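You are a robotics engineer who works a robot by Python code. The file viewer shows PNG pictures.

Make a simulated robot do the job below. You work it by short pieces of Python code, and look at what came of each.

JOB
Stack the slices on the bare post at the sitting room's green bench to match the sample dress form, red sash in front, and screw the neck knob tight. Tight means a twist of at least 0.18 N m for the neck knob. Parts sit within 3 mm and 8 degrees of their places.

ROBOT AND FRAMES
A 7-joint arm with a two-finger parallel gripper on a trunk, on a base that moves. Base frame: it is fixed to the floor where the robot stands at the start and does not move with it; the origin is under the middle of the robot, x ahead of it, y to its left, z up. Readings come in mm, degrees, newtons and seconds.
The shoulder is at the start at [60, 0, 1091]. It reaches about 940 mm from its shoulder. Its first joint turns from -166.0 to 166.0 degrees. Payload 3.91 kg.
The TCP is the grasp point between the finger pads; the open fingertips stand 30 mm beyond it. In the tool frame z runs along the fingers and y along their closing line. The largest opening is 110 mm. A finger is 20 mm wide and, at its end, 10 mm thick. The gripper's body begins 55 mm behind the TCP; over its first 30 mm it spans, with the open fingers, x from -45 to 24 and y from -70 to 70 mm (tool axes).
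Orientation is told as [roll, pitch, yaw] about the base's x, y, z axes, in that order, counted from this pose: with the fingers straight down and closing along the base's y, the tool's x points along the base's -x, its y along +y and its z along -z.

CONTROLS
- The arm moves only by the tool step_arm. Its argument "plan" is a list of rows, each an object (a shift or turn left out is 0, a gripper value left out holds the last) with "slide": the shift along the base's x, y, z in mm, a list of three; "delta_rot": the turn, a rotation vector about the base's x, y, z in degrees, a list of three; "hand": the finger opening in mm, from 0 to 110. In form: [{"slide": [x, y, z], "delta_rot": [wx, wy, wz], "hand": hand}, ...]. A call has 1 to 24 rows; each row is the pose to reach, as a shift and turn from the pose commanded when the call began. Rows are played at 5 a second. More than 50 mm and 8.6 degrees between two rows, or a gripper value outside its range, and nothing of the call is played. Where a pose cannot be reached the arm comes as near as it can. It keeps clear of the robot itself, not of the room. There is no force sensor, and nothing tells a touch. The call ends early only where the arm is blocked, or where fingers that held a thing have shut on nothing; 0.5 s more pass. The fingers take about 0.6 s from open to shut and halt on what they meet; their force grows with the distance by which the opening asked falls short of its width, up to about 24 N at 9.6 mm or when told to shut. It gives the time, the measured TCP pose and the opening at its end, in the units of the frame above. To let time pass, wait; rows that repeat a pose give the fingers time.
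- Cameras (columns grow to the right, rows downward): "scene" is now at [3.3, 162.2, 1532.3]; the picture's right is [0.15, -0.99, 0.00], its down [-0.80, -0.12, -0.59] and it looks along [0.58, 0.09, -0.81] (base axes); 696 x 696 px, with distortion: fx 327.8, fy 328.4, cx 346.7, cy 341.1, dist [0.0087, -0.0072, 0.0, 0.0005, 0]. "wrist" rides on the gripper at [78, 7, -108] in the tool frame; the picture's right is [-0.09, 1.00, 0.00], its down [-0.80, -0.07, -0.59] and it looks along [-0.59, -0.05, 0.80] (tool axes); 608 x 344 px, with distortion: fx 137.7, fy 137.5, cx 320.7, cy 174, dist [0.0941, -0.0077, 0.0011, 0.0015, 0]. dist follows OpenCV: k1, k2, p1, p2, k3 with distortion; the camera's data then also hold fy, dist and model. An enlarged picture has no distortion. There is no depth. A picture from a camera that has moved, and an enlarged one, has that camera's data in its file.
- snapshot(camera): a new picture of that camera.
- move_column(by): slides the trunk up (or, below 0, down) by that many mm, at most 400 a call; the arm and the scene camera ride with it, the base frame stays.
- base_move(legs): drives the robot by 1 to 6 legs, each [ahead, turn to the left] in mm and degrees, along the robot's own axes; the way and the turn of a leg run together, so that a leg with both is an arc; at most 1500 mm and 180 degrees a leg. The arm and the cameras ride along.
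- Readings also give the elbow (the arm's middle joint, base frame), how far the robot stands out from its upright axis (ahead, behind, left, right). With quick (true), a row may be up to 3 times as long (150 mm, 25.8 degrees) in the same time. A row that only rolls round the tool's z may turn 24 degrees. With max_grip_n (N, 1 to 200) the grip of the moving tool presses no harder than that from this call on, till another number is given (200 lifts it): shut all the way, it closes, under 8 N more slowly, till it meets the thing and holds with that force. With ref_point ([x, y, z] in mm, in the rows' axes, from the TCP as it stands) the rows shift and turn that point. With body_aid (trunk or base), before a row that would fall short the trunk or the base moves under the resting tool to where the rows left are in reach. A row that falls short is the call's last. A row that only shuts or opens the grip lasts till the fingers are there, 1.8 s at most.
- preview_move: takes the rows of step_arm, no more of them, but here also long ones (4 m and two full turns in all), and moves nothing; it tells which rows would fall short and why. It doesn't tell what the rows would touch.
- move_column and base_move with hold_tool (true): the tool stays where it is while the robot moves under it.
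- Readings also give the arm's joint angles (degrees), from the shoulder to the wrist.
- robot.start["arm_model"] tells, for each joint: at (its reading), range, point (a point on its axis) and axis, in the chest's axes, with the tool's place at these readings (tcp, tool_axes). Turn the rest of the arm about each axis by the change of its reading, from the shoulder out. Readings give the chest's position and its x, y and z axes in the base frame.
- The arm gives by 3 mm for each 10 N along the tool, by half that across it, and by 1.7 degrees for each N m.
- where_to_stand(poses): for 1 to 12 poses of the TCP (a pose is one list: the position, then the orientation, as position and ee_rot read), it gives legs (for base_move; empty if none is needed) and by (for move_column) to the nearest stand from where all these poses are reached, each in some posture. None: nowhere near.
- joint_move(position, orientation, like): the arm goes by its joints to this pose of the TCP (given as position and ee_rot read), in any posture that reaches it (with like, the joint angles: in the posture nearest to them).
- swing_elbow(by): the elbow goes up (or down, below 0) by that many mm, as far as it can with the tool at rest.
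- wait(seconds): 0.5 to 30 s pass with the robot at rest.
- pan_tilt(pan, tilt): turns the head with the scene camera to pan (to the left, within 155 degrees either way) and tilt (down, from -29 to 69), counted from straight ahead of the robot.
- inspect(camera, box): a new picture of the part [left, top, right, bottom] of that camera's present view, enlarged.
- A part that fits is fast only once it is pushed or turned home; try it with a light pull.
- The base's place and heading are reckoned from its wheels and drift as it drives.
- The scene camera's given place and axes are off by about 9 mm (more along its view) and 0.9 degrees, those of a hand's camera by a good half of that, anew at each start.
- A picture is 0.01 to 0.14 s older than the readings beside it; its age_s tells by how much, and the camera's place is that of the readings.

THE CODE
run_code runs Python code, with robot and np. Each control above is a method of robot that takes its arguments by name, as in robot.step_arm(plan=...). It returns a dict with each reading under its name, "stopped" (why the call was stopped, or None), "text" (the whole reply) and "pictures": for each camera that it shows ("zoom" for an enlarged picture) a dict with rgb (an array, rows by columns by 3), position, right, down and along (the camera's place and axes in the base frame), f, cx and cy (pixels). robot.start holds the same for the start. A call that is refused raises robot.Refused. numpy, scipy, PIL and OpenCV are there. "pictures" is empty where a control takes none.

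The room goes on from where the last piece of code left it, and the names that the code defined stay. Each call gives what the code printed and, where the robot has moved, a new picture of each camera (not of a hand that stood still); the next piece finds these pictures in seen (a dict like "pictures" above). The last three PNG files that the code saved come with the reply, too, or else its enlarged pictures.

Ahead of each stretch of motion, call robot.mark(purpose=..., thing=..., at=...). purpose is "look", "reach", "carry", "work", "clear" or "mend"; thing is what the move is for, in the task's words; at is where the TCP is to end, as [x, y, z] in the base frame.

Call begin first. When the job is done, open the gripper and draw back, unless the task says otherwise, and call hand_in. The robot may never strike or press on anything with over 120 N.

Request:
begin()

```text
The code runs in /workdir/runs/start0.
time_s: 0.0
position: [423.5, -213.8, 1035.3]
ee_rot: [0.1, 0.0, 0.0]
finger_gap: 110.0
joint angles: [18.4, 15.7, -13.9, 117.0, 5.0, 47.9, -35.2]
elbow: [188.8, -53.5, 1444.0]
trunk travel left (down, up): [-536.0, 74.0]
robot x, y, heading: [-1.4, -2.1, 0.1]
stands out: [482.0, 250.0, 258.0, 284.0]
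chest position: [0.9, -0.8, 1090.8]
chest axes: [[1.0, 0.0, 0.0], [0.0, 1.0, 0.0], [0.0, 0.0, 1.0]]
head pan, tilt: [8.6, 54.0]
at 0 s; pictures: scene, wrist
```

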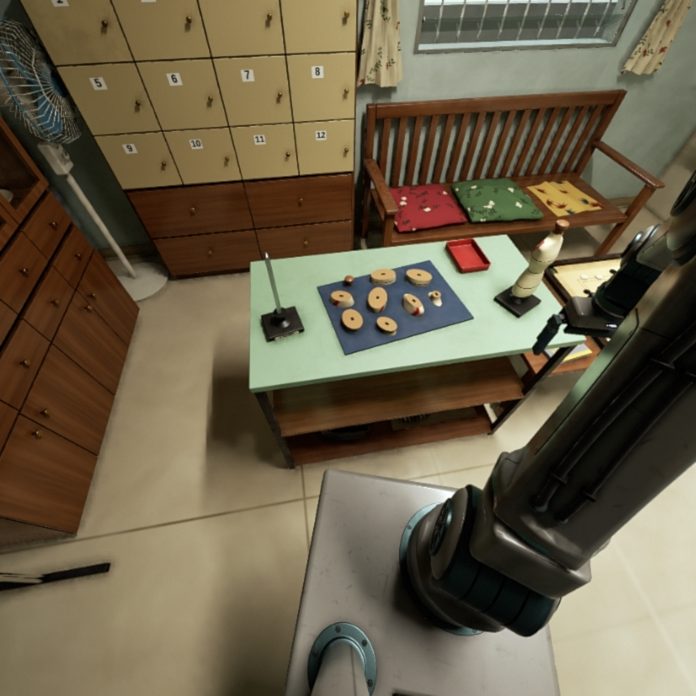

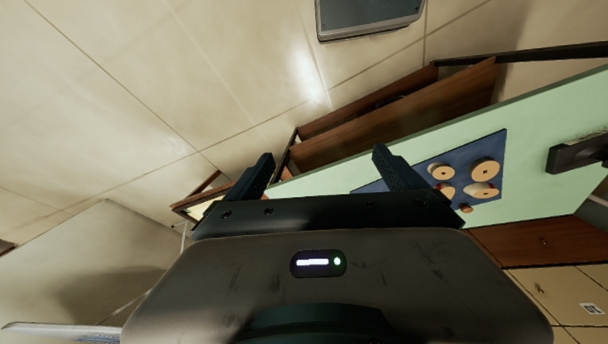

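```python
print(robot.start.keys())
print(robot.start['arm_model'])
for k,v in robot.start['pictures'].items():
    print(k,{a:b for a,b in v.items() if a!='rgb'})
z1=robot.inspect(camera='scene',box=[310,245,480,365])
z2=robot.inspect(camera='scene',box=[470,205,590,325])
z3=robot.inspect(camera='scene',box=[225,235,345,355])
print(z1['text'])
for z in (z1,z2,z3):
    print({a:(b if a!='rgb' else b.shape) for a,b in z['pictures']['zoom'].items()})
```

```text
dict_keys(['stopped', 'text', 'time_s', 'position', 'ee_rot', 'finger_gap', 'joint angles', 'elbow', 'trunk travel left (down, up)', 'robot x, y, heading', 'stands out', 'chest position', 'chest axes', 'head pan, tilt', 'pictures', 'arm_model'])
{'at': [18.39, 15.72, -13.94, 116.97, 5.05, 47.85, -35.21], 'range': [[-164.0, 164.0], [-84.0, 118.0], [-147.0, 147.0], [2.0, 147.0], [-164.0, 164.0], [-115.0, 115.0], [-172.0, 172.0]], 'point': [[60.0, 0.0, -159.9], [60.0, 0.0, 0.1], [89.3, -9.8, 109.8], [188.3, -52.3, 355.9], [278.7, -112.0, 308.7], [422.9, -213.8, 149.0], [422.9, -213.8, 79.0]], 'axis': [[0.0, 0.0, -1.0], [0.3154, 0.949, 0.0], [0.2571, -0.0855, 0.9626], [0.5262, 0.8479, -0.0653], [0.6057, -0.4276, -0.671], [0.5767, 0.817, 0.0], [0.0, 0.0, -1.0]], 'slides': [False, False, False, False, False, False, False], 'tcp': [422.9, -213.8, -56.0], 'tool_axes': [[-1.0, 0.0, 0.0], [0.0, 1.0, 0.0], [0.0, 0.0, -1.0]]}
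scene {'position': array([   3.3,  162.2, 1532.3]), 'right': array([ 0.1504, -0.9886,  0.    ]), 'down': array([-0.8001, -0.1217, -0.5874]), 'along': array([ 0.5808,  0.0884, -0.8093]), 'f': 327.8, 'cx': 346.7, 'cy': 341.1, 'fy': 328.4, 'dist': array([ 0.0087, -0.0072,  0.    ,  0.0005,  0.    ]), 'model': 'radial', 'age_s': 0.09}
wrist {'position': array([ 345.7, -207.2, 1143.4]), 'right': array([ 0.0869,  0.9962, -0.0016]), 'down': array([ 0.8013, -0.0689,  0.5943]), 'along': array([ 0.5919, -0.053 , -0.8043]), 'f': 137.7, 'cx': 320.7, 'cy': 174.0, 'fy': 137.5, 'dist': array([ 0.0941, -0.0077,  0.0011,  0.0015,  0.    ]), 'model': 'radial', 'age_s': 0.08}
4.10 times; it has an f, cx and cy of its own
{'position': array([   3.3,  162.2, 1532.3]), 'right': array([ 0.1504, -0.9886,  0.    ]), 'down': array([-0.8001, -0.1217, -0.5874]), 'along': array([ 0.5808,  0.0884, -0.8093]), 'f': 1343.7, 'cx': 150.4, 'cy': 495.5, 'age_s': 0.09, 'rgb': (696, 696, 3)}
{'position': array([   3.3,  162.2, 1532.3]), 'right': array([ 0.1504, -0.9886,  0.    ]), 'down': array([-0.8001, -0.1217, -0.5874]), 'along': array([ 0.5808,  0.0884, -0.8093]), 'f': 1909.7, 'cx': -716.4, 'cy': 789.4, 'age_s': 0.09, 'rgb': (696, 696, 3)}
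{'position': array([   3.3,  162.2, 1532.3]), 'right': array([ 0.1504, -0.9886,  0.    ]), 'down': array([-0.8001, -0.1217, -0.5874]), 'along': array([ 0.5808,  0.0884, -0.8093]), 'f': 1901.6, 'cx': 705.6, 'cy': 614.7, 'age_s': 0.09, 'rgb': (696, 696, 3)}
at 0 s; pictures: 002_zoom.png, 003_zoom.png, 004_zoom.png
```

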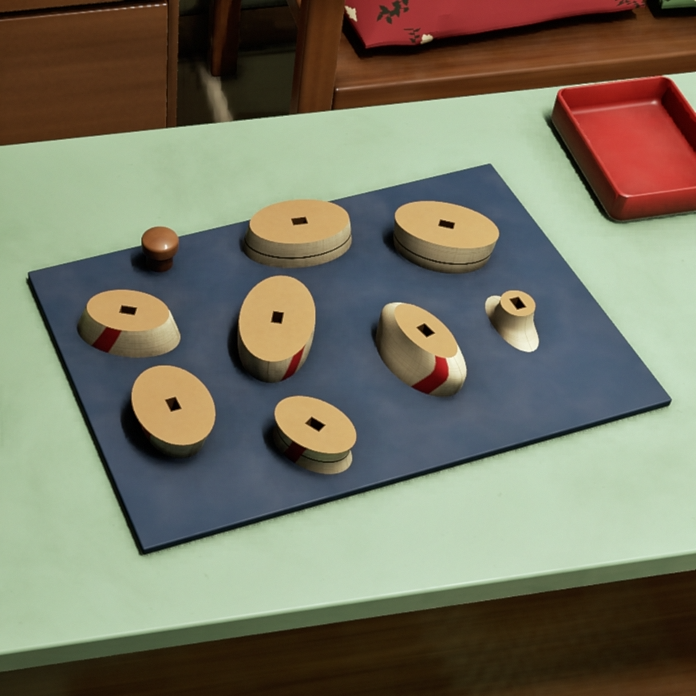

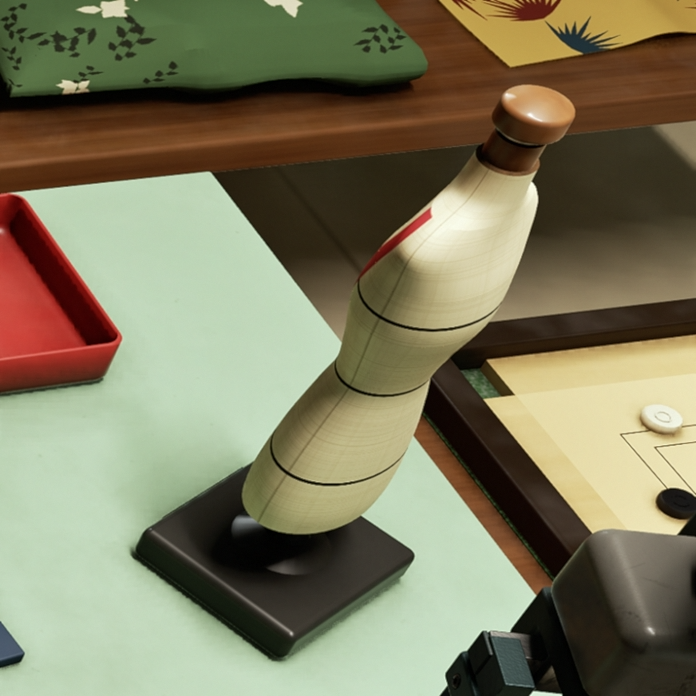

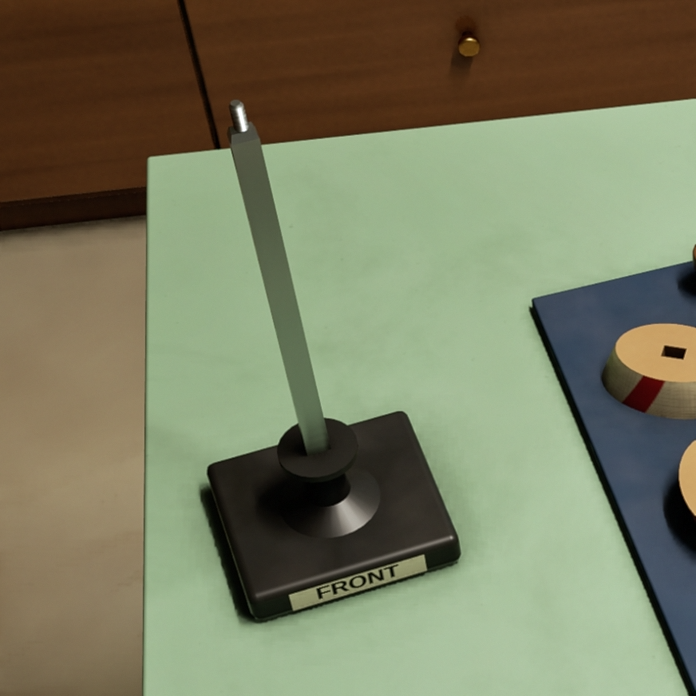

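```python
from PIL import Image
import cv2
def zoom(box,cam='scene'):
    return robot.inspect(camera=cam,box=list(box))['pictures']['zoom']
A=zoom([322,268,392,338]);B=zoom([360,255,440,335]);C=zoom([385,260,455,330])
```

```text
at 0 s; pictures: 005_zoom.png, 006_zoom.png, 007_zoom.png
```

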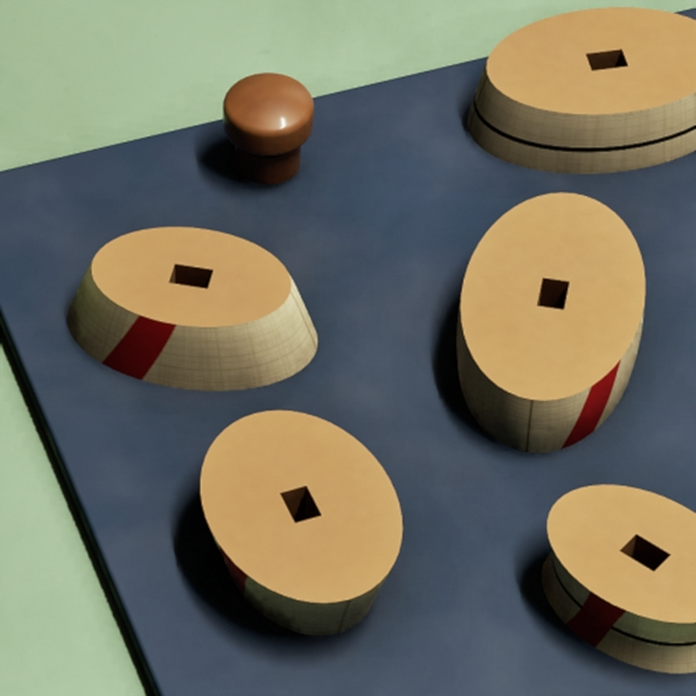

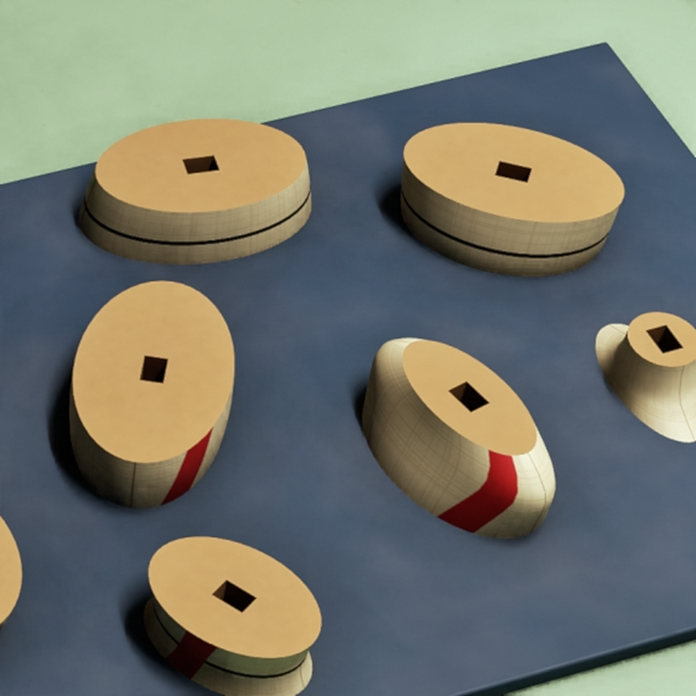

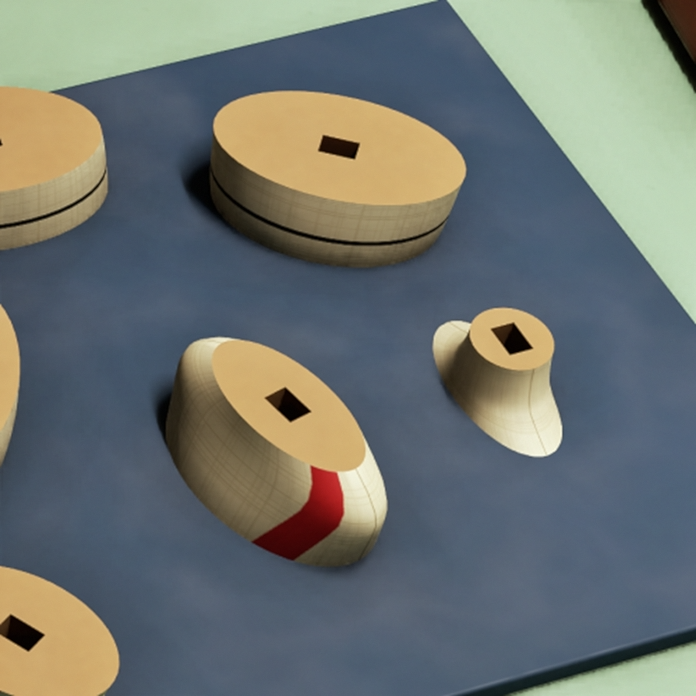

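```python
def ray(p,u,v):
    f=p['f'];fy=p.get('fy',f)
    if 'dist' in p and p['dist'] is not None:
        K=np.array([[f,0,p['cx']],[0,fy,p['cy']],[0,0,1]])
        x,y=cv2.undistortPointsIter(np.array([[[u,v]]],float),K,np.array(p['dist'],float),None,None,(3,100,1e-9))[0,0]
    else:
        x=(u-p['cx'])/f;y=(v-p['cy'])/fy
    d=x*np.array(p['right'])+y*np.array(p['down'])+np.array(p['along'])
    return np.array(p['position'],float),d/np.linalg.norm(d)
def onz(p,u,v,z):
    o,d=ray(p,u,v);return o+d*(z-o[2])/d[2]
def proj(p,X):
    X=np.atleast_2d(np.array(X,float))-np.array(p['position'])
    c=np.stack([X@np.array(p['right']),X@np.array(p['down']),X@np.array(p['along'])],1)
    x=c[:,0]/c[:,2];y=c[:,1]/c[:,2]
    if 'dist' in p and p['dist'] is not None:
        k1,k2,p1,p2,k3=p['dist'];r2=x*x+y*y;g=1+k1*r2+k2*r2**2+k3*r2**3
        x,y=x*g+2*p1*x*y+p2*(r2+2*x*x),y*g+p1*(r2+2*y*y)+2*p2*x*y
    return np.stack([p['f']*x+p['cx'],p.get('fy',p['f'])*y+p['cy']],1)
def tri(rs):
    A=np.zeros((3,3));b=np.zeros(3)
    for o,d in rs:
        M=np.eye(3)-np.outer(d,d);A+=M;b+=M@o
    X=np.linalg.solve(A,b)
    return X,[np.linalg.norm(np.cross(X-o,d)) for o,d in rs]
np.set_printoptions(precision=2,suppress=True,linewidth=160)
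S0=robot.start['pictures']['scene'];W0=robot.start['pictures']['wrist']
Z1=z1['pictures']['zoom'];Z2=z2['pictures']['zoom'];Z3=z3['pictures']['zoom']
WZ=zoom([410,115,530,225],'wrist')
WZ2=zoom([520,110,608,200],'wrist')
print(WZ['rgb'].shape,{a:b for a,b in WZ.items() if a!='rgb'})
```

```text
(346, 608, 3) {'position': array([ 345.7, -207.2, 1143.4]), 'right': array([ 0.09,  1.  , -0.  ]), 'down': array([ 0.8 , -0.07,  0.59]), 'along': array([ 0.59, -0.05, -0.8 ]), 'f': 453.2, 'cx': -136.0, 'cy': 185.3, 'age_s': 0.08}
at 0 s; pictures: 008_zoom.png, 009_zoom.png
```

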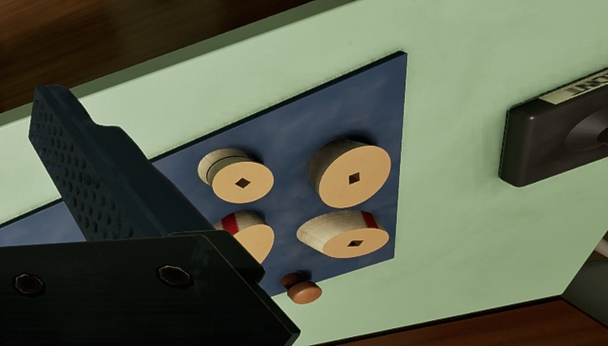

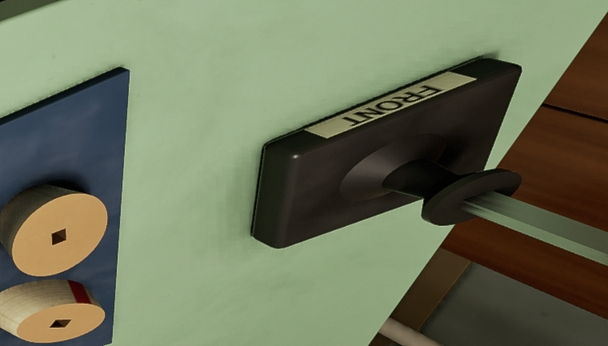

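```python
prs={'mat_nearleft':((Z1,142,551),(WZ,407,54)),'mat_farleft':((Z1,27,272),(WZ,394,258)),
'hole_nl':((A,301,504),(WZ,354,178)),'hole_waist':((A,645,552),(WZ,242,183)),'hole_l':((A,191,276),(WZ,354,243.5)),'tablefarleft':((Z3,148,157),(WZ,562,295))}
for k,v in prs.items():
    print(k,*tri([ray(*a) for a in v]))
for z in (770,):
  for n,(u,v) in dict(tnl=(250,389),tfl=(250,262),tfr=(506,235),tnr=(585,338),post=(283,325),sample=(517,302)).items():
    print(n,onz(S0,u,v,z))
```

```text
mat_nearleft [521.64 247.12 755.45] [np.float64(7.372518200982079), np.float64(7.372518200981827)]
mat_farleft [776.84 379.82 758.81] [np.float64(9.00836323755396), np.float64(9.008363237553777)]
hole_nl [634.13 240.54 782.63] [np.float64(7.127972427304493), np.float64(7.127972427304256)]
hole_waist [632.11 136.78 781.41] [np.float64(7.103932996156647), np.float64(7.103932996156496)]
hole_l [723.76 287.84 782.48] [np.float64(8.240645343546305), np.float64(8.240645343546467)]
tablefarleft [869.93 640.96 752.8 ] [np.float64(10.58474945311545), np.float64(10.584749453115423)]
tnl [360.9  470.71 770.  ]
tfl [835.32 629.17 770.  ]
tfr [1123.98 -269.84  770.  ]
tnr [ 664.59 -431.98  770.  ]
post [580.31 441.99 770.  ]
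sample [ 780.27 -259.78  770.  ]
at 0 s; pictures: none, as the robot has not moved
```

```python
G=zoom([520,235,670,385]); SM=zoom([505,215,575,285]); SM2=zoom([485,255,555,325])
```

```text
at 0 s; pictures: 010_zoom.png, 011_zoom.png, 012_zoom.png
```

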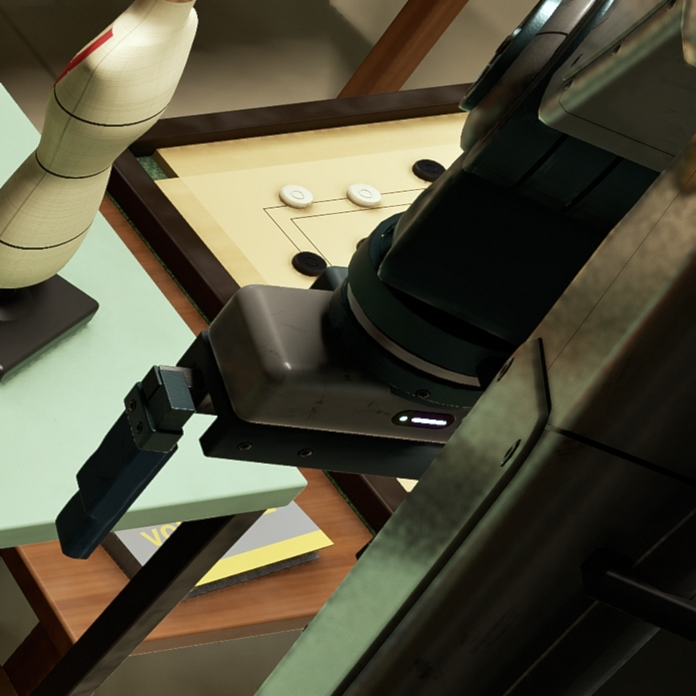

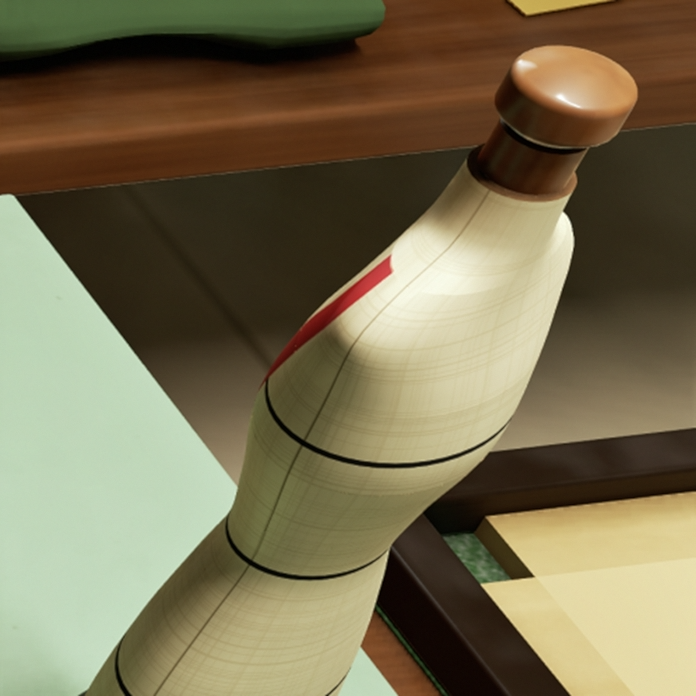

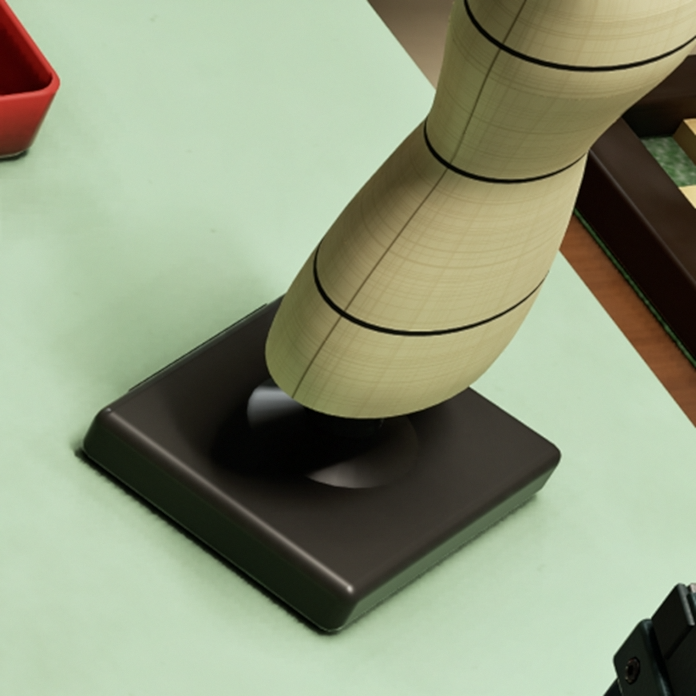

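```python
from scipy import ndimage as ndi
from scipy.optimize import least_squares
from scipy.spatial.transform import Rotation as Rot
def rays(p,uv):
    uv=np.array(uv,float).reshape(-1,2);f=p['f'];fy=p.get('fy',f)
    if p.get('dist') is not None:
        K=np.array([[f,0,p['cx']],[0,fy,p['cy']],[0,0,1]])
        xy=cv2.undistortPointsIter(uv[:,None,:],K,np.array(p['dist'],float),None,None,(3,100,1e-9))[:,0]
    else: xy=(uv-[p['cx'],p['cy']])/[f,fy]
    return xy[:,:1]*np.array(p['right'])+xy[:,1:]*np.array(p['down'])+np.array(p['along'])
def onzs(p,uv,z):
    d=rays(p,uv);o=np.array(p['position']);return o+d*((z-o[2])/d[:,2:3])
px0=dict(a=(419,275),b=(383,274),c=(341,296),d=(378,297),e=(414,301),f=(436,294),g=(352,319),h=(387,324))
ZS0={k:zoom([u-29,v-29,u+29,v+29]) for k,(u,v) in px0.items()}
def topface(p,c=(348,348)):
    im=cv2.GaussianBlur(p['rgb'],(0,0),1).astype(float)
    dark=im.sum(2)<330
    lab,n=ndi.label(dark)
    ys,xs=np.nonzero(lab);i=np.argmin((xs-c[0])**2+(ys-c[1])**2);hole=lab==lab[ys[i],xs[i]]
    ring=ndi.binary_dilation(hole,iterations=12)&~ndi.binary_dilation(hole,iterations=7)
    col=np.median(im[ring],0)
    m=np.linalg.norm(im-col,axis=2)<24
    lab,n=ndi.label(ndi.binary_opening(m,iterations=2));l=np.bincount(lab[ring&(lab>0)]).argmax()
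    top=ndi.binary_fill_holes(lab==l)
    return top,top&~(lab==l),col
for k,p in ZS0.items():
    top,hole,col=topface(p)
    cn=max(cv2.findContours(top.astype(np.uint8),cv2.RETR_EXTERNAL,cv2.CHAIN_APPROX_NONE)[0],key=len)[:,0]
    P=onzs(p,cn,780);e=cv2.fitEllipse(P[:,:2].astype(np.float32))
    ch=max(cv2.findContours(hole.astype(np.uint8),cv2.RETR_EXTERNAL,cv2.CHAIN_APPROX_NONE)[0],key=len)[:,0]
    r=cv2.minAreaRect(onzs(p,ch,780)[:,:2].astype(np.float32))
    print(k,col,np.array(e[0]),np.array(e[1]),round(e[2],1),'hole',np.array(r[0]),np.array(r[1]),round(r[2],1))
print('base',onzs(Z3,[(207,466),(405,410),(459,539),(250,598)],770))
print('base bottom',onzs(Z3,[(458,560),(255,620)],750))
print('mat',onzs(Z1,[(142,551),(27,272),(490,164),(671,401)],755))
print('table',onzs(S0,[(250,389),(250,262),(506,235),(585,338)],750))
pc=onz(Z3,333,500,770);print(pc)
for uv in [(318,448),(245,136),(237,103)]:
    print(tri([ray(Z3,*uv),(pc,np.array([0,0,1.]))]))
print('robot base',[onzs(W0,[(318,40),(422,18)],z) for z in (100,250)])
print('legs',onzs(S0,[(292,467),(490,433)],0))
Image.fromarray(cv2.resize(np.vstack([np.hstack([ZS0[k]['rgb'] for k in 'abcd']),np.hstack([ZS0[k]['rgb'] for k in 'efgh'])]),None,fx=.5,fy=.5,interpolation=cv2.INTER_AREA)).save('all.png')
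```

```text
a [208. 173. 113.] [847.71  47.78] [49.62 83.8 ] 169.7 hole [847.88  47.91] [13.24  9.47] 79.6
b [202. 163. 105.] [833.79 166.17] [50.52 80.79] 17.7 hole [833.94 166.28] [ 9.42 13.26] 19.1
c [198. 157. 100.] [714.63 287.92] [41.48 63.53] 176.5 hole [714.77 287.99] [13.25  9.41] 86.5
d [203. 165. 106.] [724.36 173.7 ] [56.72 89.68] 87.4 hole [724.59 173.79] [ 9.23 13.35] 87.1
e [209. 174. 113.] [727.91  61.11] [30.14 63.3 ] 132.5 hole [728.03  61.07] [13.47  9.39] 41.9
f [213. 180. 118.] [767.26  -8.45] [24.86 27.05] 133.4 hole [767.36  -8.35] [13.32  9.29] 29.5
g [199. 159. 102.] [626.92 240.41] [56.54 76.64] 120.7 hole [627.   240.49] [13.29  9.22] 29.0
h [205. 168. 108.] [623.81 136.8 ] [43.21 63.27] 150.4 hole [623.84 136.81] [13.22  9.27] 59.3
base [[606.39 518.83 770.  ]
 [660.45 425.58 770.  ]
 [578.62 376.99 770.  ]
 [526.38 471.55 770.  ]]
base bottom [[580.08 380.01 750.  ]
 [527.06 473.14 750.  ]]
mat [[ 513.21  245.71  755.  ]
 [ 768.01  380.05  755.  ]
 [ 958.22    8.43  755.  ]
 [ 707.07 -127.33  755.  ]]
table [[ 370.28  478.8   750.  ]
 [ 857.15  641.42  750.  ]
 [1153.38 -281.17  750.  ]
 [ 681.94 -447.57  750.  ]]
[593.93 447.32 770.  ]
(array([593.71, 447.76, 811.24]), [np.float64(0.4870934277876428), np.float64(0.48709342778776604)])
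(array([ 594.16,  446.83, 1008.06]), [np.float64(0.54558726877334), np.float64(0.5455872687734303)])
(array([ 594.18,  446.8 , 1025.12]), [np.float64(0.5803896529572313), np.float64(0.5803896529570661)])
robot base [array([[ 237.32, -214.67,  100.  ],
       [ 224.37,  288.57,  100.  ]]), array([[ 252.9 , -213.6 ,  250.  ],
       [ 241.81,  217.3 ,  250.  ]])]
legs [[ 372.7   468.39    0.  ]
 [ 669.21 -430.77    0.  ]]
at 0 s; pictures: all.png
```

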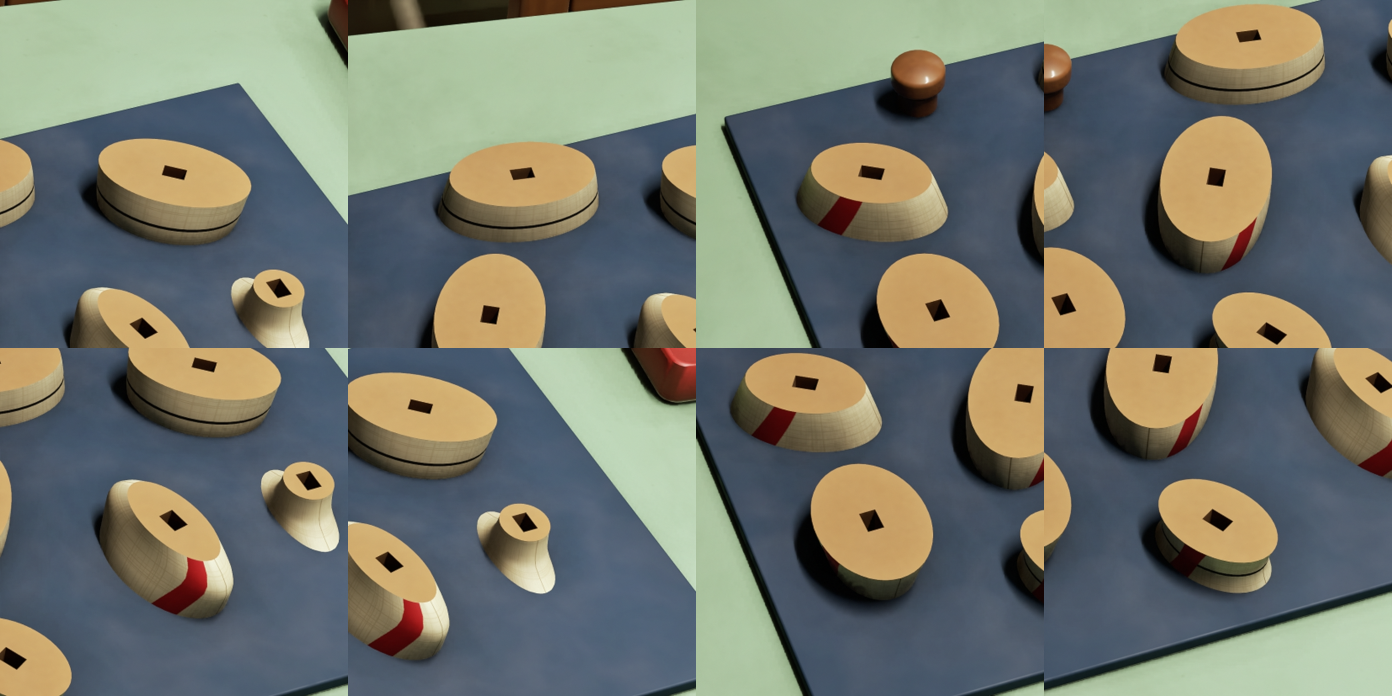

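```python
AM=robot.start['arm_model'];Q0=np.array(AM['at']);QP=np.array(AM['point']);QA=np.array(AM['axis']);QA/=np.linalg.norm(QA,axis=1)[:,None];QR=np.array(AM['range'])
RD=np.diag([-1.,1,-1])
def Rz(a):return Rot.from_euler('z',a,degrees=True).as_matrix()
def Ry(a):return Rot.from_euler('y',a,degrees=True).as_matrix()
def rv(v):return Rot.from_rotvec(np.array(v,float),degrees=True).as_matrix()
def torv(R):return Rot.from_matrix(R).as_rotvec(degrees=True)
def e2R(e):return Rot.from_euler('xyz',e,degrees=True).as_matrix()@RD
def R2e(R):return Rot.from_matrix(R@RD).as_euler('xyz',degrees=True)
def fk(q):
    R=np.eye(3);t=np.zeros(3);pts=[];ax=[]
    for i in range(7):
        pts.append(R@QP[i]+t);ax.append(R@QA[i])
        Ri=rv(QA[i]*(q[i]-Q0[i]));t=t+R@(QP[i]-Ri@QP[i]);R=R@Ri
    return R@np.array(AM['tcp'])+t,R@np.array(AM['tool_axes']).T,np.array(pts),np.array(ax)
def Rtool(az,tilt): return Rz(az-180)@Ry(tilt)@RD
print(Rtool(0,45))
def ikstep(q,p,R,n=30):
    q=np.array(q,float)
    for _ in range(n):
        p0,R0,pts,ax=fk(q)
        J=np.vstack([np.cross(ax,p0-pts).T/300,ax.T]);e=np.r_[(p-p0)/300,np.radians(torv(R@R0.T))]
        Ji=J.T@np.linalg.inv(J@J.T+1e-4*np.eye(6))
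        g=np.zeros(7);g[2]=-np.radians(q[2])*.3
        dq=Ji@e+(np.eye(7)-Ji@J)@g
        q=np.clip(q+np.degrees(dq*min(1,.3/np.abs(dq).max())),QR[:,0],QR[:,1])
    p0,R0,_,_=fk(q)
    return q,np.linalg.norm(p-p0),np.linalg.norm(torv(R@R0.T))
SL0=dict(d=(724.5,173.7,177.3),b=(833.9,166.2,288),c=(714.7,288,86.5),h=(623.8,136.8,60),g=(627,240.4,30.3),a=(847.8,47.8,259.7),e=(728,61,42.3),f=(767.3,-8.4,29.5),f2=(767.3,-8.4,209.5))
def test(bx,by,hd,cz=1091):
    def loc(p,R):return Rz(-hd)@(np.array(p)-[bx,by,cz]),Rz(-hd)@R
    q=Q0
    for az in np.linspace(180+hd,119,6): q,e1,e2=ikstep(q,*loc([602,432,1065],Rtool(az,45)))
    print('post top',q.round(),round(e1),round(e2),fk(q)[2][3].round());qp=q
    q,e1,e2=ikstep(q,*loc([602,432,842],Rtool(119,45)));print('post bot',q.round(),round(e1),round(e2))
    q,e1,e2=ikstep(qp,*loc([594,447,1060],Rtool(200,0)));print('knob top',q.round(),round(e1),round(e2))
    for k,(x,y,az) in SL0.items():
        q=qp
        for s in np.linspace(0,1,12):
            q,e1,e2=ikstep(q,*loc(np.array([602,432,1065])*(1-s)+s*np.array([x,y,786]),Rtool(119*(1-s)+s*az,45)),n=10)
        print(k,q.round(),round(e1),round(e2))
for b in [(160,54,18.6),(140,110,18.6),(100,100,18.6)]:
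    print(b);test(*b)
```

```text
[[ 0.71  0.    0.71]
 [ 0.   -1.    0.  ]
 [ 0.71  0.   -0.71]]
(160, 54, 18.6)
post top [ -8.  29.  -0. 101.  52.  64.  58.] 0 0 [276.  32. 314.]
post bot [ -8.  53.   0. 101.  65.  51.  33.] 0 0
knob top [-26.  28.   0.  93.  -0.  60.  25.] 0 0
d [10. 76. -0. 57.  8. 91.  8.] 0 0
b [ -4.  70.  -1.  71. -55.  58. -47.] 0 0
c [ 11.  60.   0. 102.  83.  44.  27.] 0 0
h [ 28.  54.  -1. 130. 114.  47.  -6.] 0 0
g [ -3.  54.  -3. 137. 164.  57.   1.] 14 5
a [  8.  78.  -1.  53. -43.  73. -47.] 0 0
e [ 33.  56.  -0. 117. 116.  42.  10.] 0 0
f [ 38.  57.  -0. 111. 119.  38.  15.] 0 0
f2 [ 19.  80.  -0.  49. -21.  92. -23.] 0 0
(140, 110, 18.6)
post top [ -2.  29.  -0. 102.  49.  68.  55.] 0 0 [275.   6. 316.]
post bot [ -2.  53.   0. 102.  61.  53.  31.] 0 0
knob top [-20.  25.   0.  98.  -0.  58.  19.] 0 0
d [15. 79. -0. 51.  4. 95.  4.] 0 0
b [  2.  71.  -1.  71. -58.  55. -49.] 0 0
c [17. 61.  0. 99. 75. 47. 29.] 0 0
h [ 37.  55.  -0. 125. 101.  45.   1.] 0 0
g [ 11.  54.  -0. 136. 160.  54.  -4.] 0 0
a [ 13.  80.  -1.  48. -45.  73. -53.] 0 0
e [ 40.  57.  -0. 110. 103.  41.  18.] 0 0
f [ 44.  59.  -0. 102. 106.  37.  25.] 0 0
f2 [ 24.  86.  -0.  36. -24.  97. -30.] 0 0
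(100, 100, 18.6)
post top [-1. 34. -0. 92. 48. 71. 58.] 0 0 [303.   5. 295.]
post bot [-1. 57.  0. 93. 57. 56. 37.] 0 0
knob top [-18.  30.   0.  89.  -0.  61.  17.] 0 0
d [ 15.  93.  -0.  21.   5. 111.   6.] 0 0
b [  2.  76.  -1.  57. -54.  60. -57.] 0 0
c [16. 64.  0. 89. 70. 48. 37.] 0 0
h [ 34.  56.  -0. 118.  99.  44.   8.] 0 0
g [ 10.  54.  -1. 129. 158.  48.  -1.] 0 0
a [ 13. 103.  -1.   2. -42.  92. -70.] 19 2
e [ 37.  59.  -0. 103. 100.  39.  25.] 0 0
f [ 41.  62.  -0.  95. 103.  35.  33.] 0 0
f2 [ 22.  91.  -2.  24. -21. 104. -31.] 26 1
at 0 s; pictures: none, as the robot has not moved
```

```python
PT0=zoom([252,243,282,273]); PB0=zoom([255,295,313,353]); KN0=zoom([334,265,364,295])
```

```text
at 0 s; pictures: 021_zoom.png, 022_zoom.png, 023_zoom.png
```

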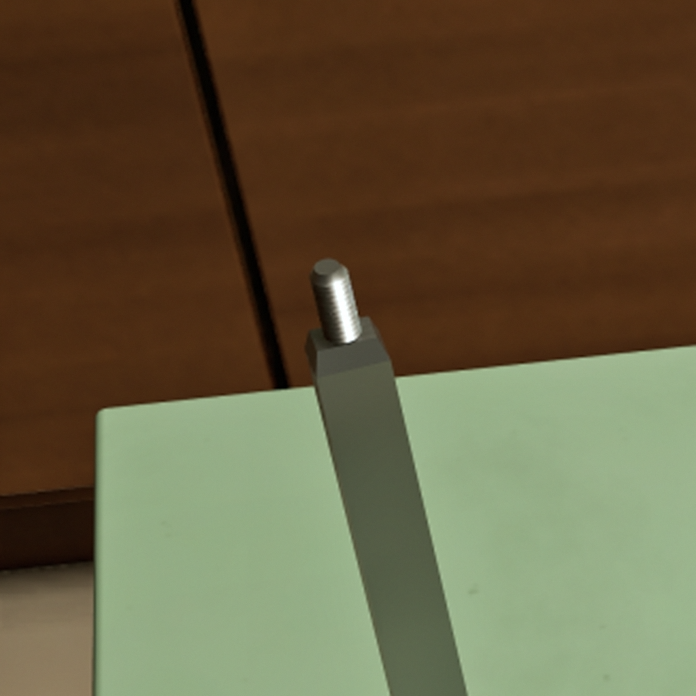

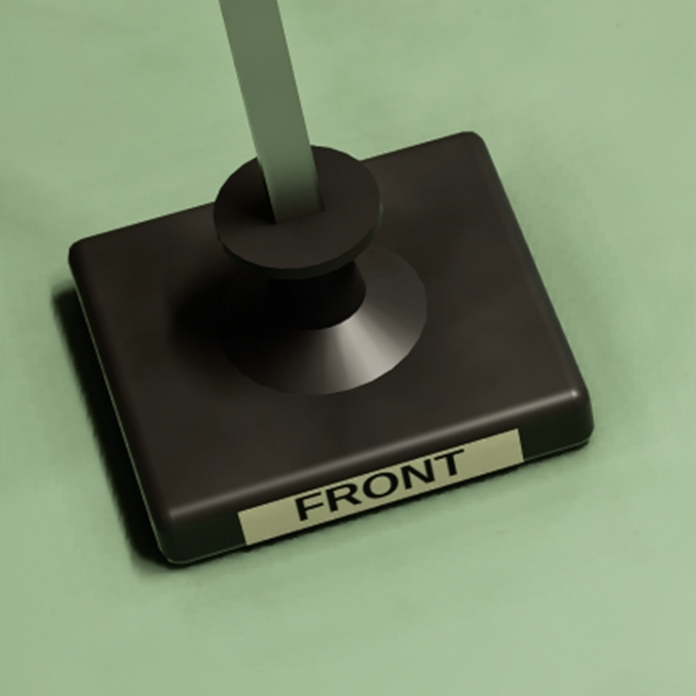

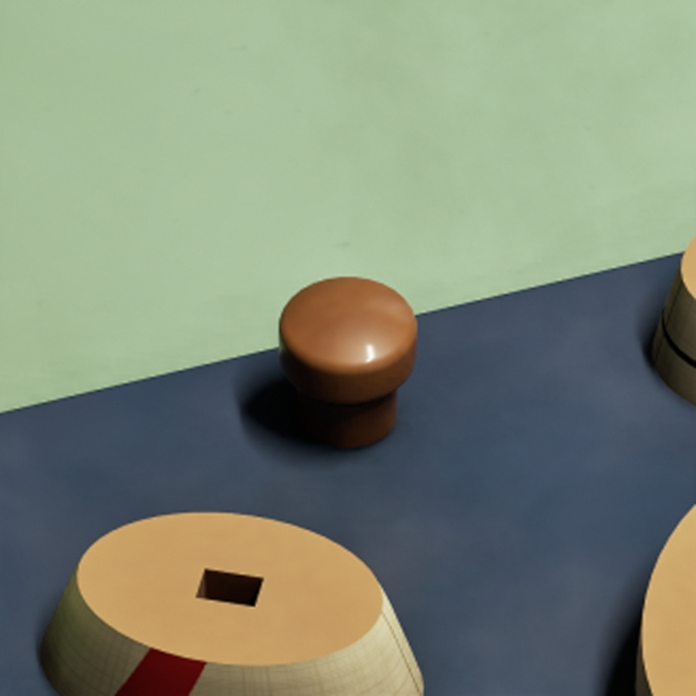

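```python
robot.mark(purpose='reach',thing='slices on the green bench',at=[620,25,1035])
r=robot.base_move(legs=[[0,41],[170,-22]])
print(r['text'])
```

```text
time_s: 3.7
position: [617.2, 18.0, 1034.9]
ee_rot: [0.0, 0.0, 18.7]
finger_gap: 110.0
joint angles: [18.4, 15.7, -13.9, 116.9, 5.0, 47.9, -35.2]
elbow: [343.6, 94.6, 1447.4]
trunk travel left (down, up): [-536.0, 74.0]
robot x, y, heading: [144.9, 86.9, 18.5]
stands out: [483.0, 258.0, 258.0, 284.0]
chest position: [146.3, 85.4, 1089.3]
chest axes: [[0.9476, 0.3195, -0.0003], [-0.3195, 0.9476, 0.0001], [0.0003, 0.0, 1.0]]
head pan, tilt: [8.6, 54.0]
at 4 s; pictures: scene, wrist
```

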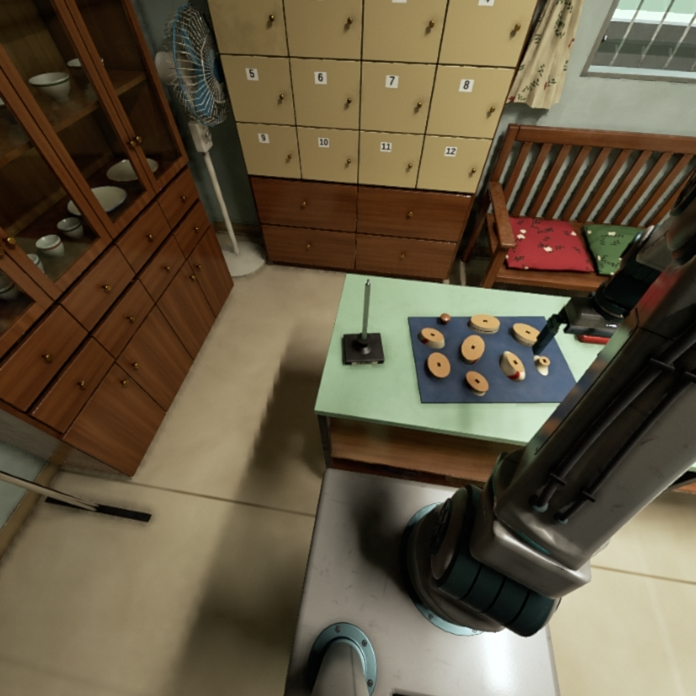

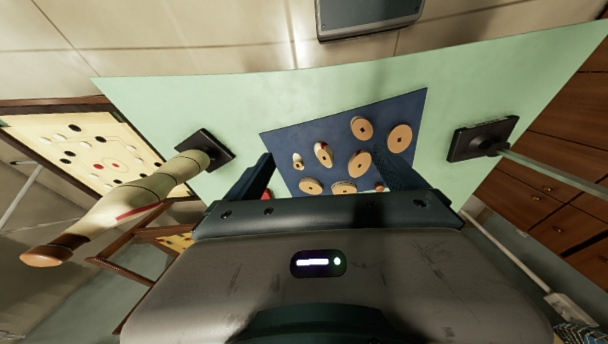

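```python
R1=r;S1=seen['scene'];W1=seen['wrist']
print({a:b for a,b in S1.items() if a!='rgb'});print({a:b for a,b in W1.items() if a!='rgb'})
SL=dict(a=[847.8,47.8,-10.3,83.8,49.6],b=[833.9,166.2,18,80.8,50.5],c=[714.7,288,176.5,63.5,41.5],d=[724.5,173.7,-92.7,89.7,56.7],e=[728,61,132.3,63.3,30.1],f=[767.3,-8.4,119.5,27,24.9],g=[627,240.4,120.3,76.6,56.5],h=[623.8,136.8,150,63.3,43.2])
ZS1={}
for k,v in SL.items():
    u,w=proj(S1,[v[0],v[1],780])[0].round().astype(int).tolist()
    ZS1[k]=zoom([u-29,w-29,u+29,w+29])
PT1=zoom([338,260,396,318]);PB1=zoom([334,318,392,376])
W1a=zoom([280,135,382,193],'wrist');W1b=zoom([330,108,432,166],'wrist');W1c=zoom([430,110,532,168],'wrist');W1d=zoom([280,150,382,208],'wrist')
W1s=zoom([10,120,250,275],'wrist')
W1f1=zoom([200,145,302,203],'wrist');W1f2=zoom([350,138,452,196],'wrist')
def save(name,*rows,s=1):
    im=np.vstack([np.hstack([x['rgb'] if isinstance(x,dict) else x for x in row]) for row in rows])
    if s!=1: im=cv2.resize(im,None,fx=s,fy=s,interpolation=cv2.INTER_AREA if s<1 else cv2.INTER_CUBIC)
    Image.fromarray(im).save(name)
print([x['rgb'].shape for x in (W1a,W1b,W1c,W1s,W1f1,W1f2)])
save('o1.png',[PT1,PB1]);save('o3.png',[W1s],s=2)
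save('o2.png',[W1a,W1b],[W1c,W1d],[W1f1,W1f2])
```

```text
{'position': array([  99.1,  240.1, 1532.3]), 'right': array([ 0.46, -0.89, -0.  ]), 'down': array([-0.72, -0.37, -0.59]), 'along': array([ 0.52,  0.27, -0.81]), 'f': 327.8, 'cx': 346.7, 'cy': 341.1, 'fy': 328.4, 'dist': array([ 0.01, -0.01,  0.  ,  0.  ,  0.  ]), 'model': 'radial', 'age_s': 0.07}
{'position': array([ 542.2,    0.1, 1143.2]), 'right': array([-0.24,  0.97, -0.  ]), 'down': array([0.78, 0.19, 0.59]), 'along': array([ 0.58,  0.14, -0.8 ]), 'f': 137.7, 'cx': 320.7, 'cy': 174.0, 'fy': 137.5, 'dist': array([ 0.09, -0.01,  0.  ,  0.  ,  0.  ]), 'model': 'radial', 'age_s': 0.094}
[(346, 608, 3), (346, 608, 3), (346, 608, 3), (346, 608, 3), (346, 608, 3), (346, 608, 3)]
at 4 s; pictures: o1.png, o3.png, o2.png
```

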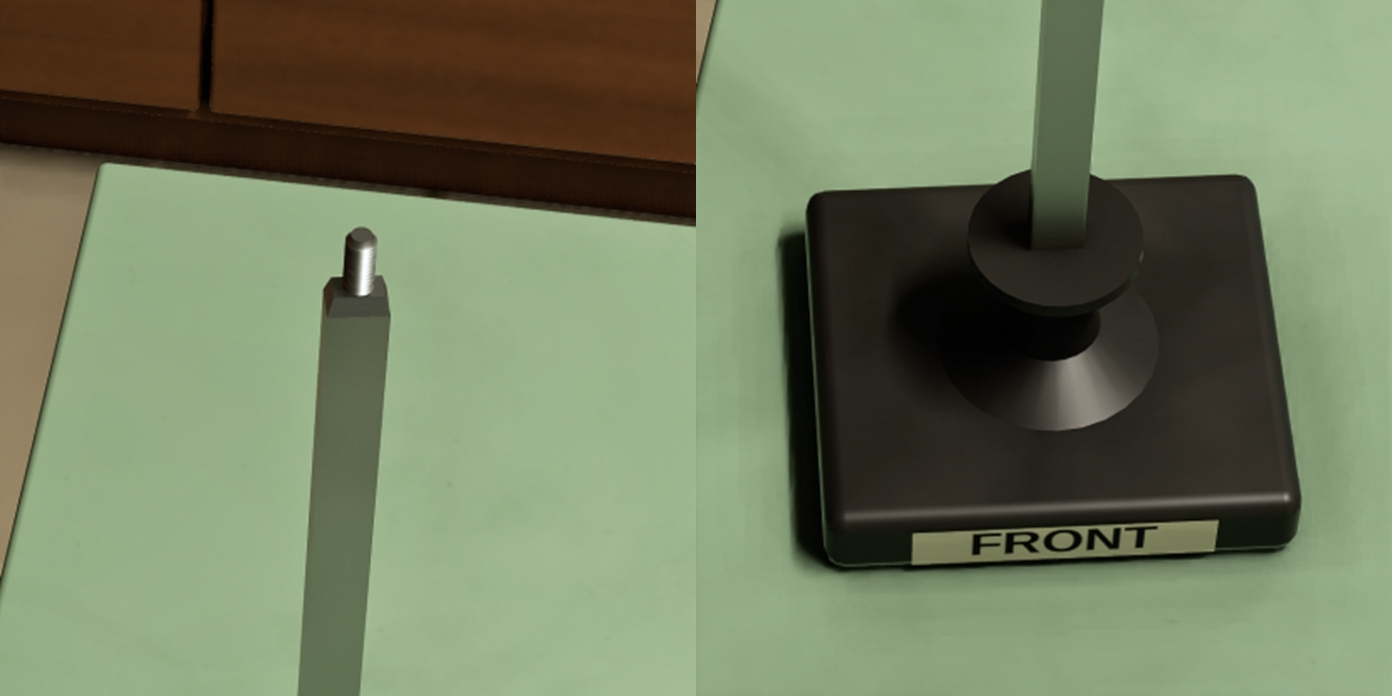

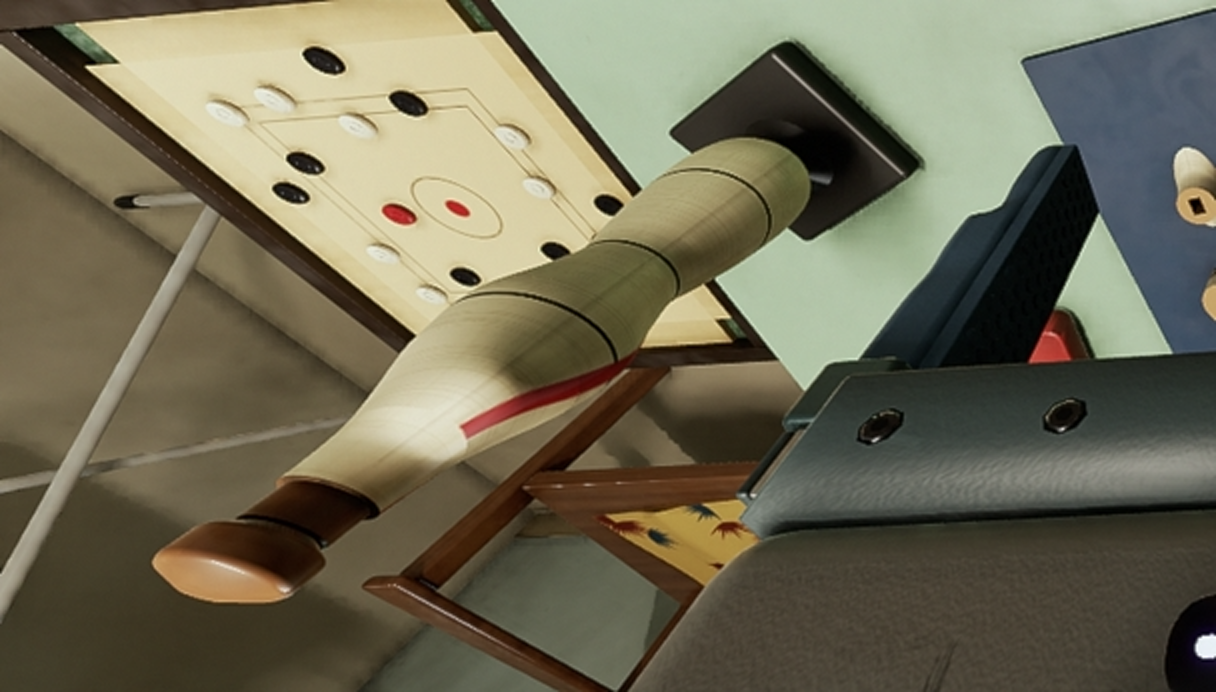

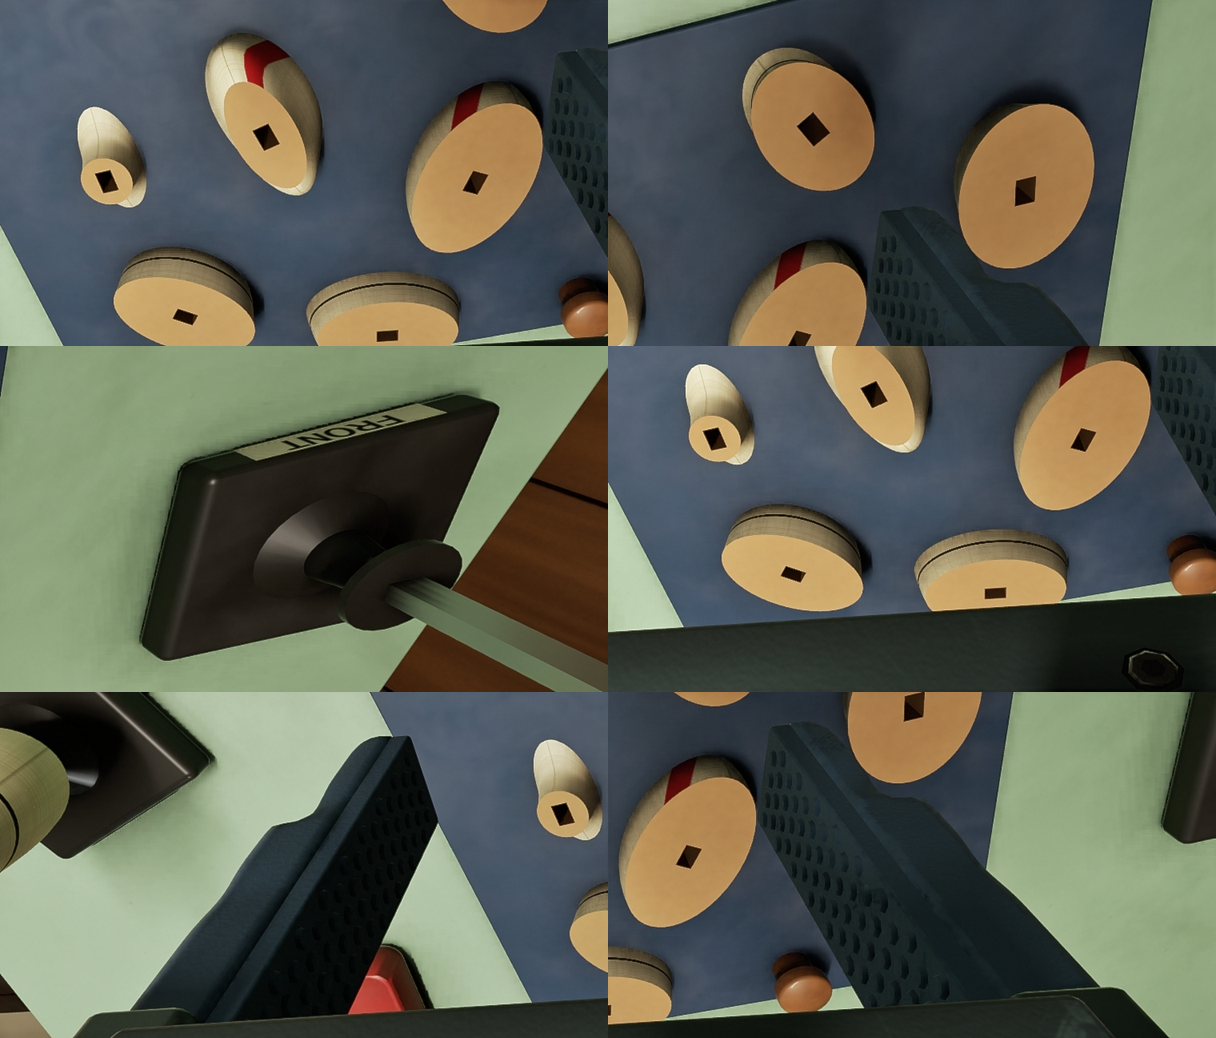

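```python
def pose(r): return np.array(r['position'],float),e2R(r['ee_rot'])
def camR(p):
    M=np.stack([p['right'],p['down'],p['along']],1);u,s,vt=np.linalg.svd(M);return u@vt
for rr,w in ((robot.start,W0),(R1,W1)):
    p,R=pose(rr);print(R.T@(w['position']-p),(R.T@camR(w)).round(4).tolist())
def tool2w(rr,X):
    p,R=pose(rr);return np.atleast_2d(X)@R.T+p
print(proj(W1f1,tool2w(R1,[[10,-55,30],[-10,-55,30]])),proj(W1f2,tool2w(R1,[[10,55,30],[-10,55,30]])))
def crop(p,c,h=60,s=5,gamma=1,marks=()):
    im=p['rgb'] if isinstance(p,dict) else p
    M=np.array([[s,0,-(c[0]-h)*s],[0,s,-(c[1]-h)*s]],float)
    o=cv2.warpAffine(im,M,(2*h*s,2*h*s),flags=cv2.INTER_CUBIC)
    o=(255*(o/255.)**gamma).astype(np.uint8)
    for m in marks: cv2.circle(o,tuple(int(round(x)) for x in M@[m[0],m[1],1]),2,(255,0,255),-1)
    return o
save('o1.png',[crop(W1f1,(410,90),gamma=.55),crop(W1f2,(180,85),gamma=.55)])
```

```text
[  77.8     6.79 -108.09] [[-0.0869, -0.8013, -0.5919], [0.9962, -0.0679, -0.0544], [0.0034, -0.5944, 0.8042]]
[  76.78    7.09 -108.3 ] [[-0.089, -0.8014, -0.5915], [0.996, -0.0712, -0.0534], [0.0007, -0.5939, 0.8045]]
[[402.8   43.27]
 [432.92 132.11]] [[149.69  35.49]
 [136.7  131.57]]
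at 4 s; pictures: o1.png
```

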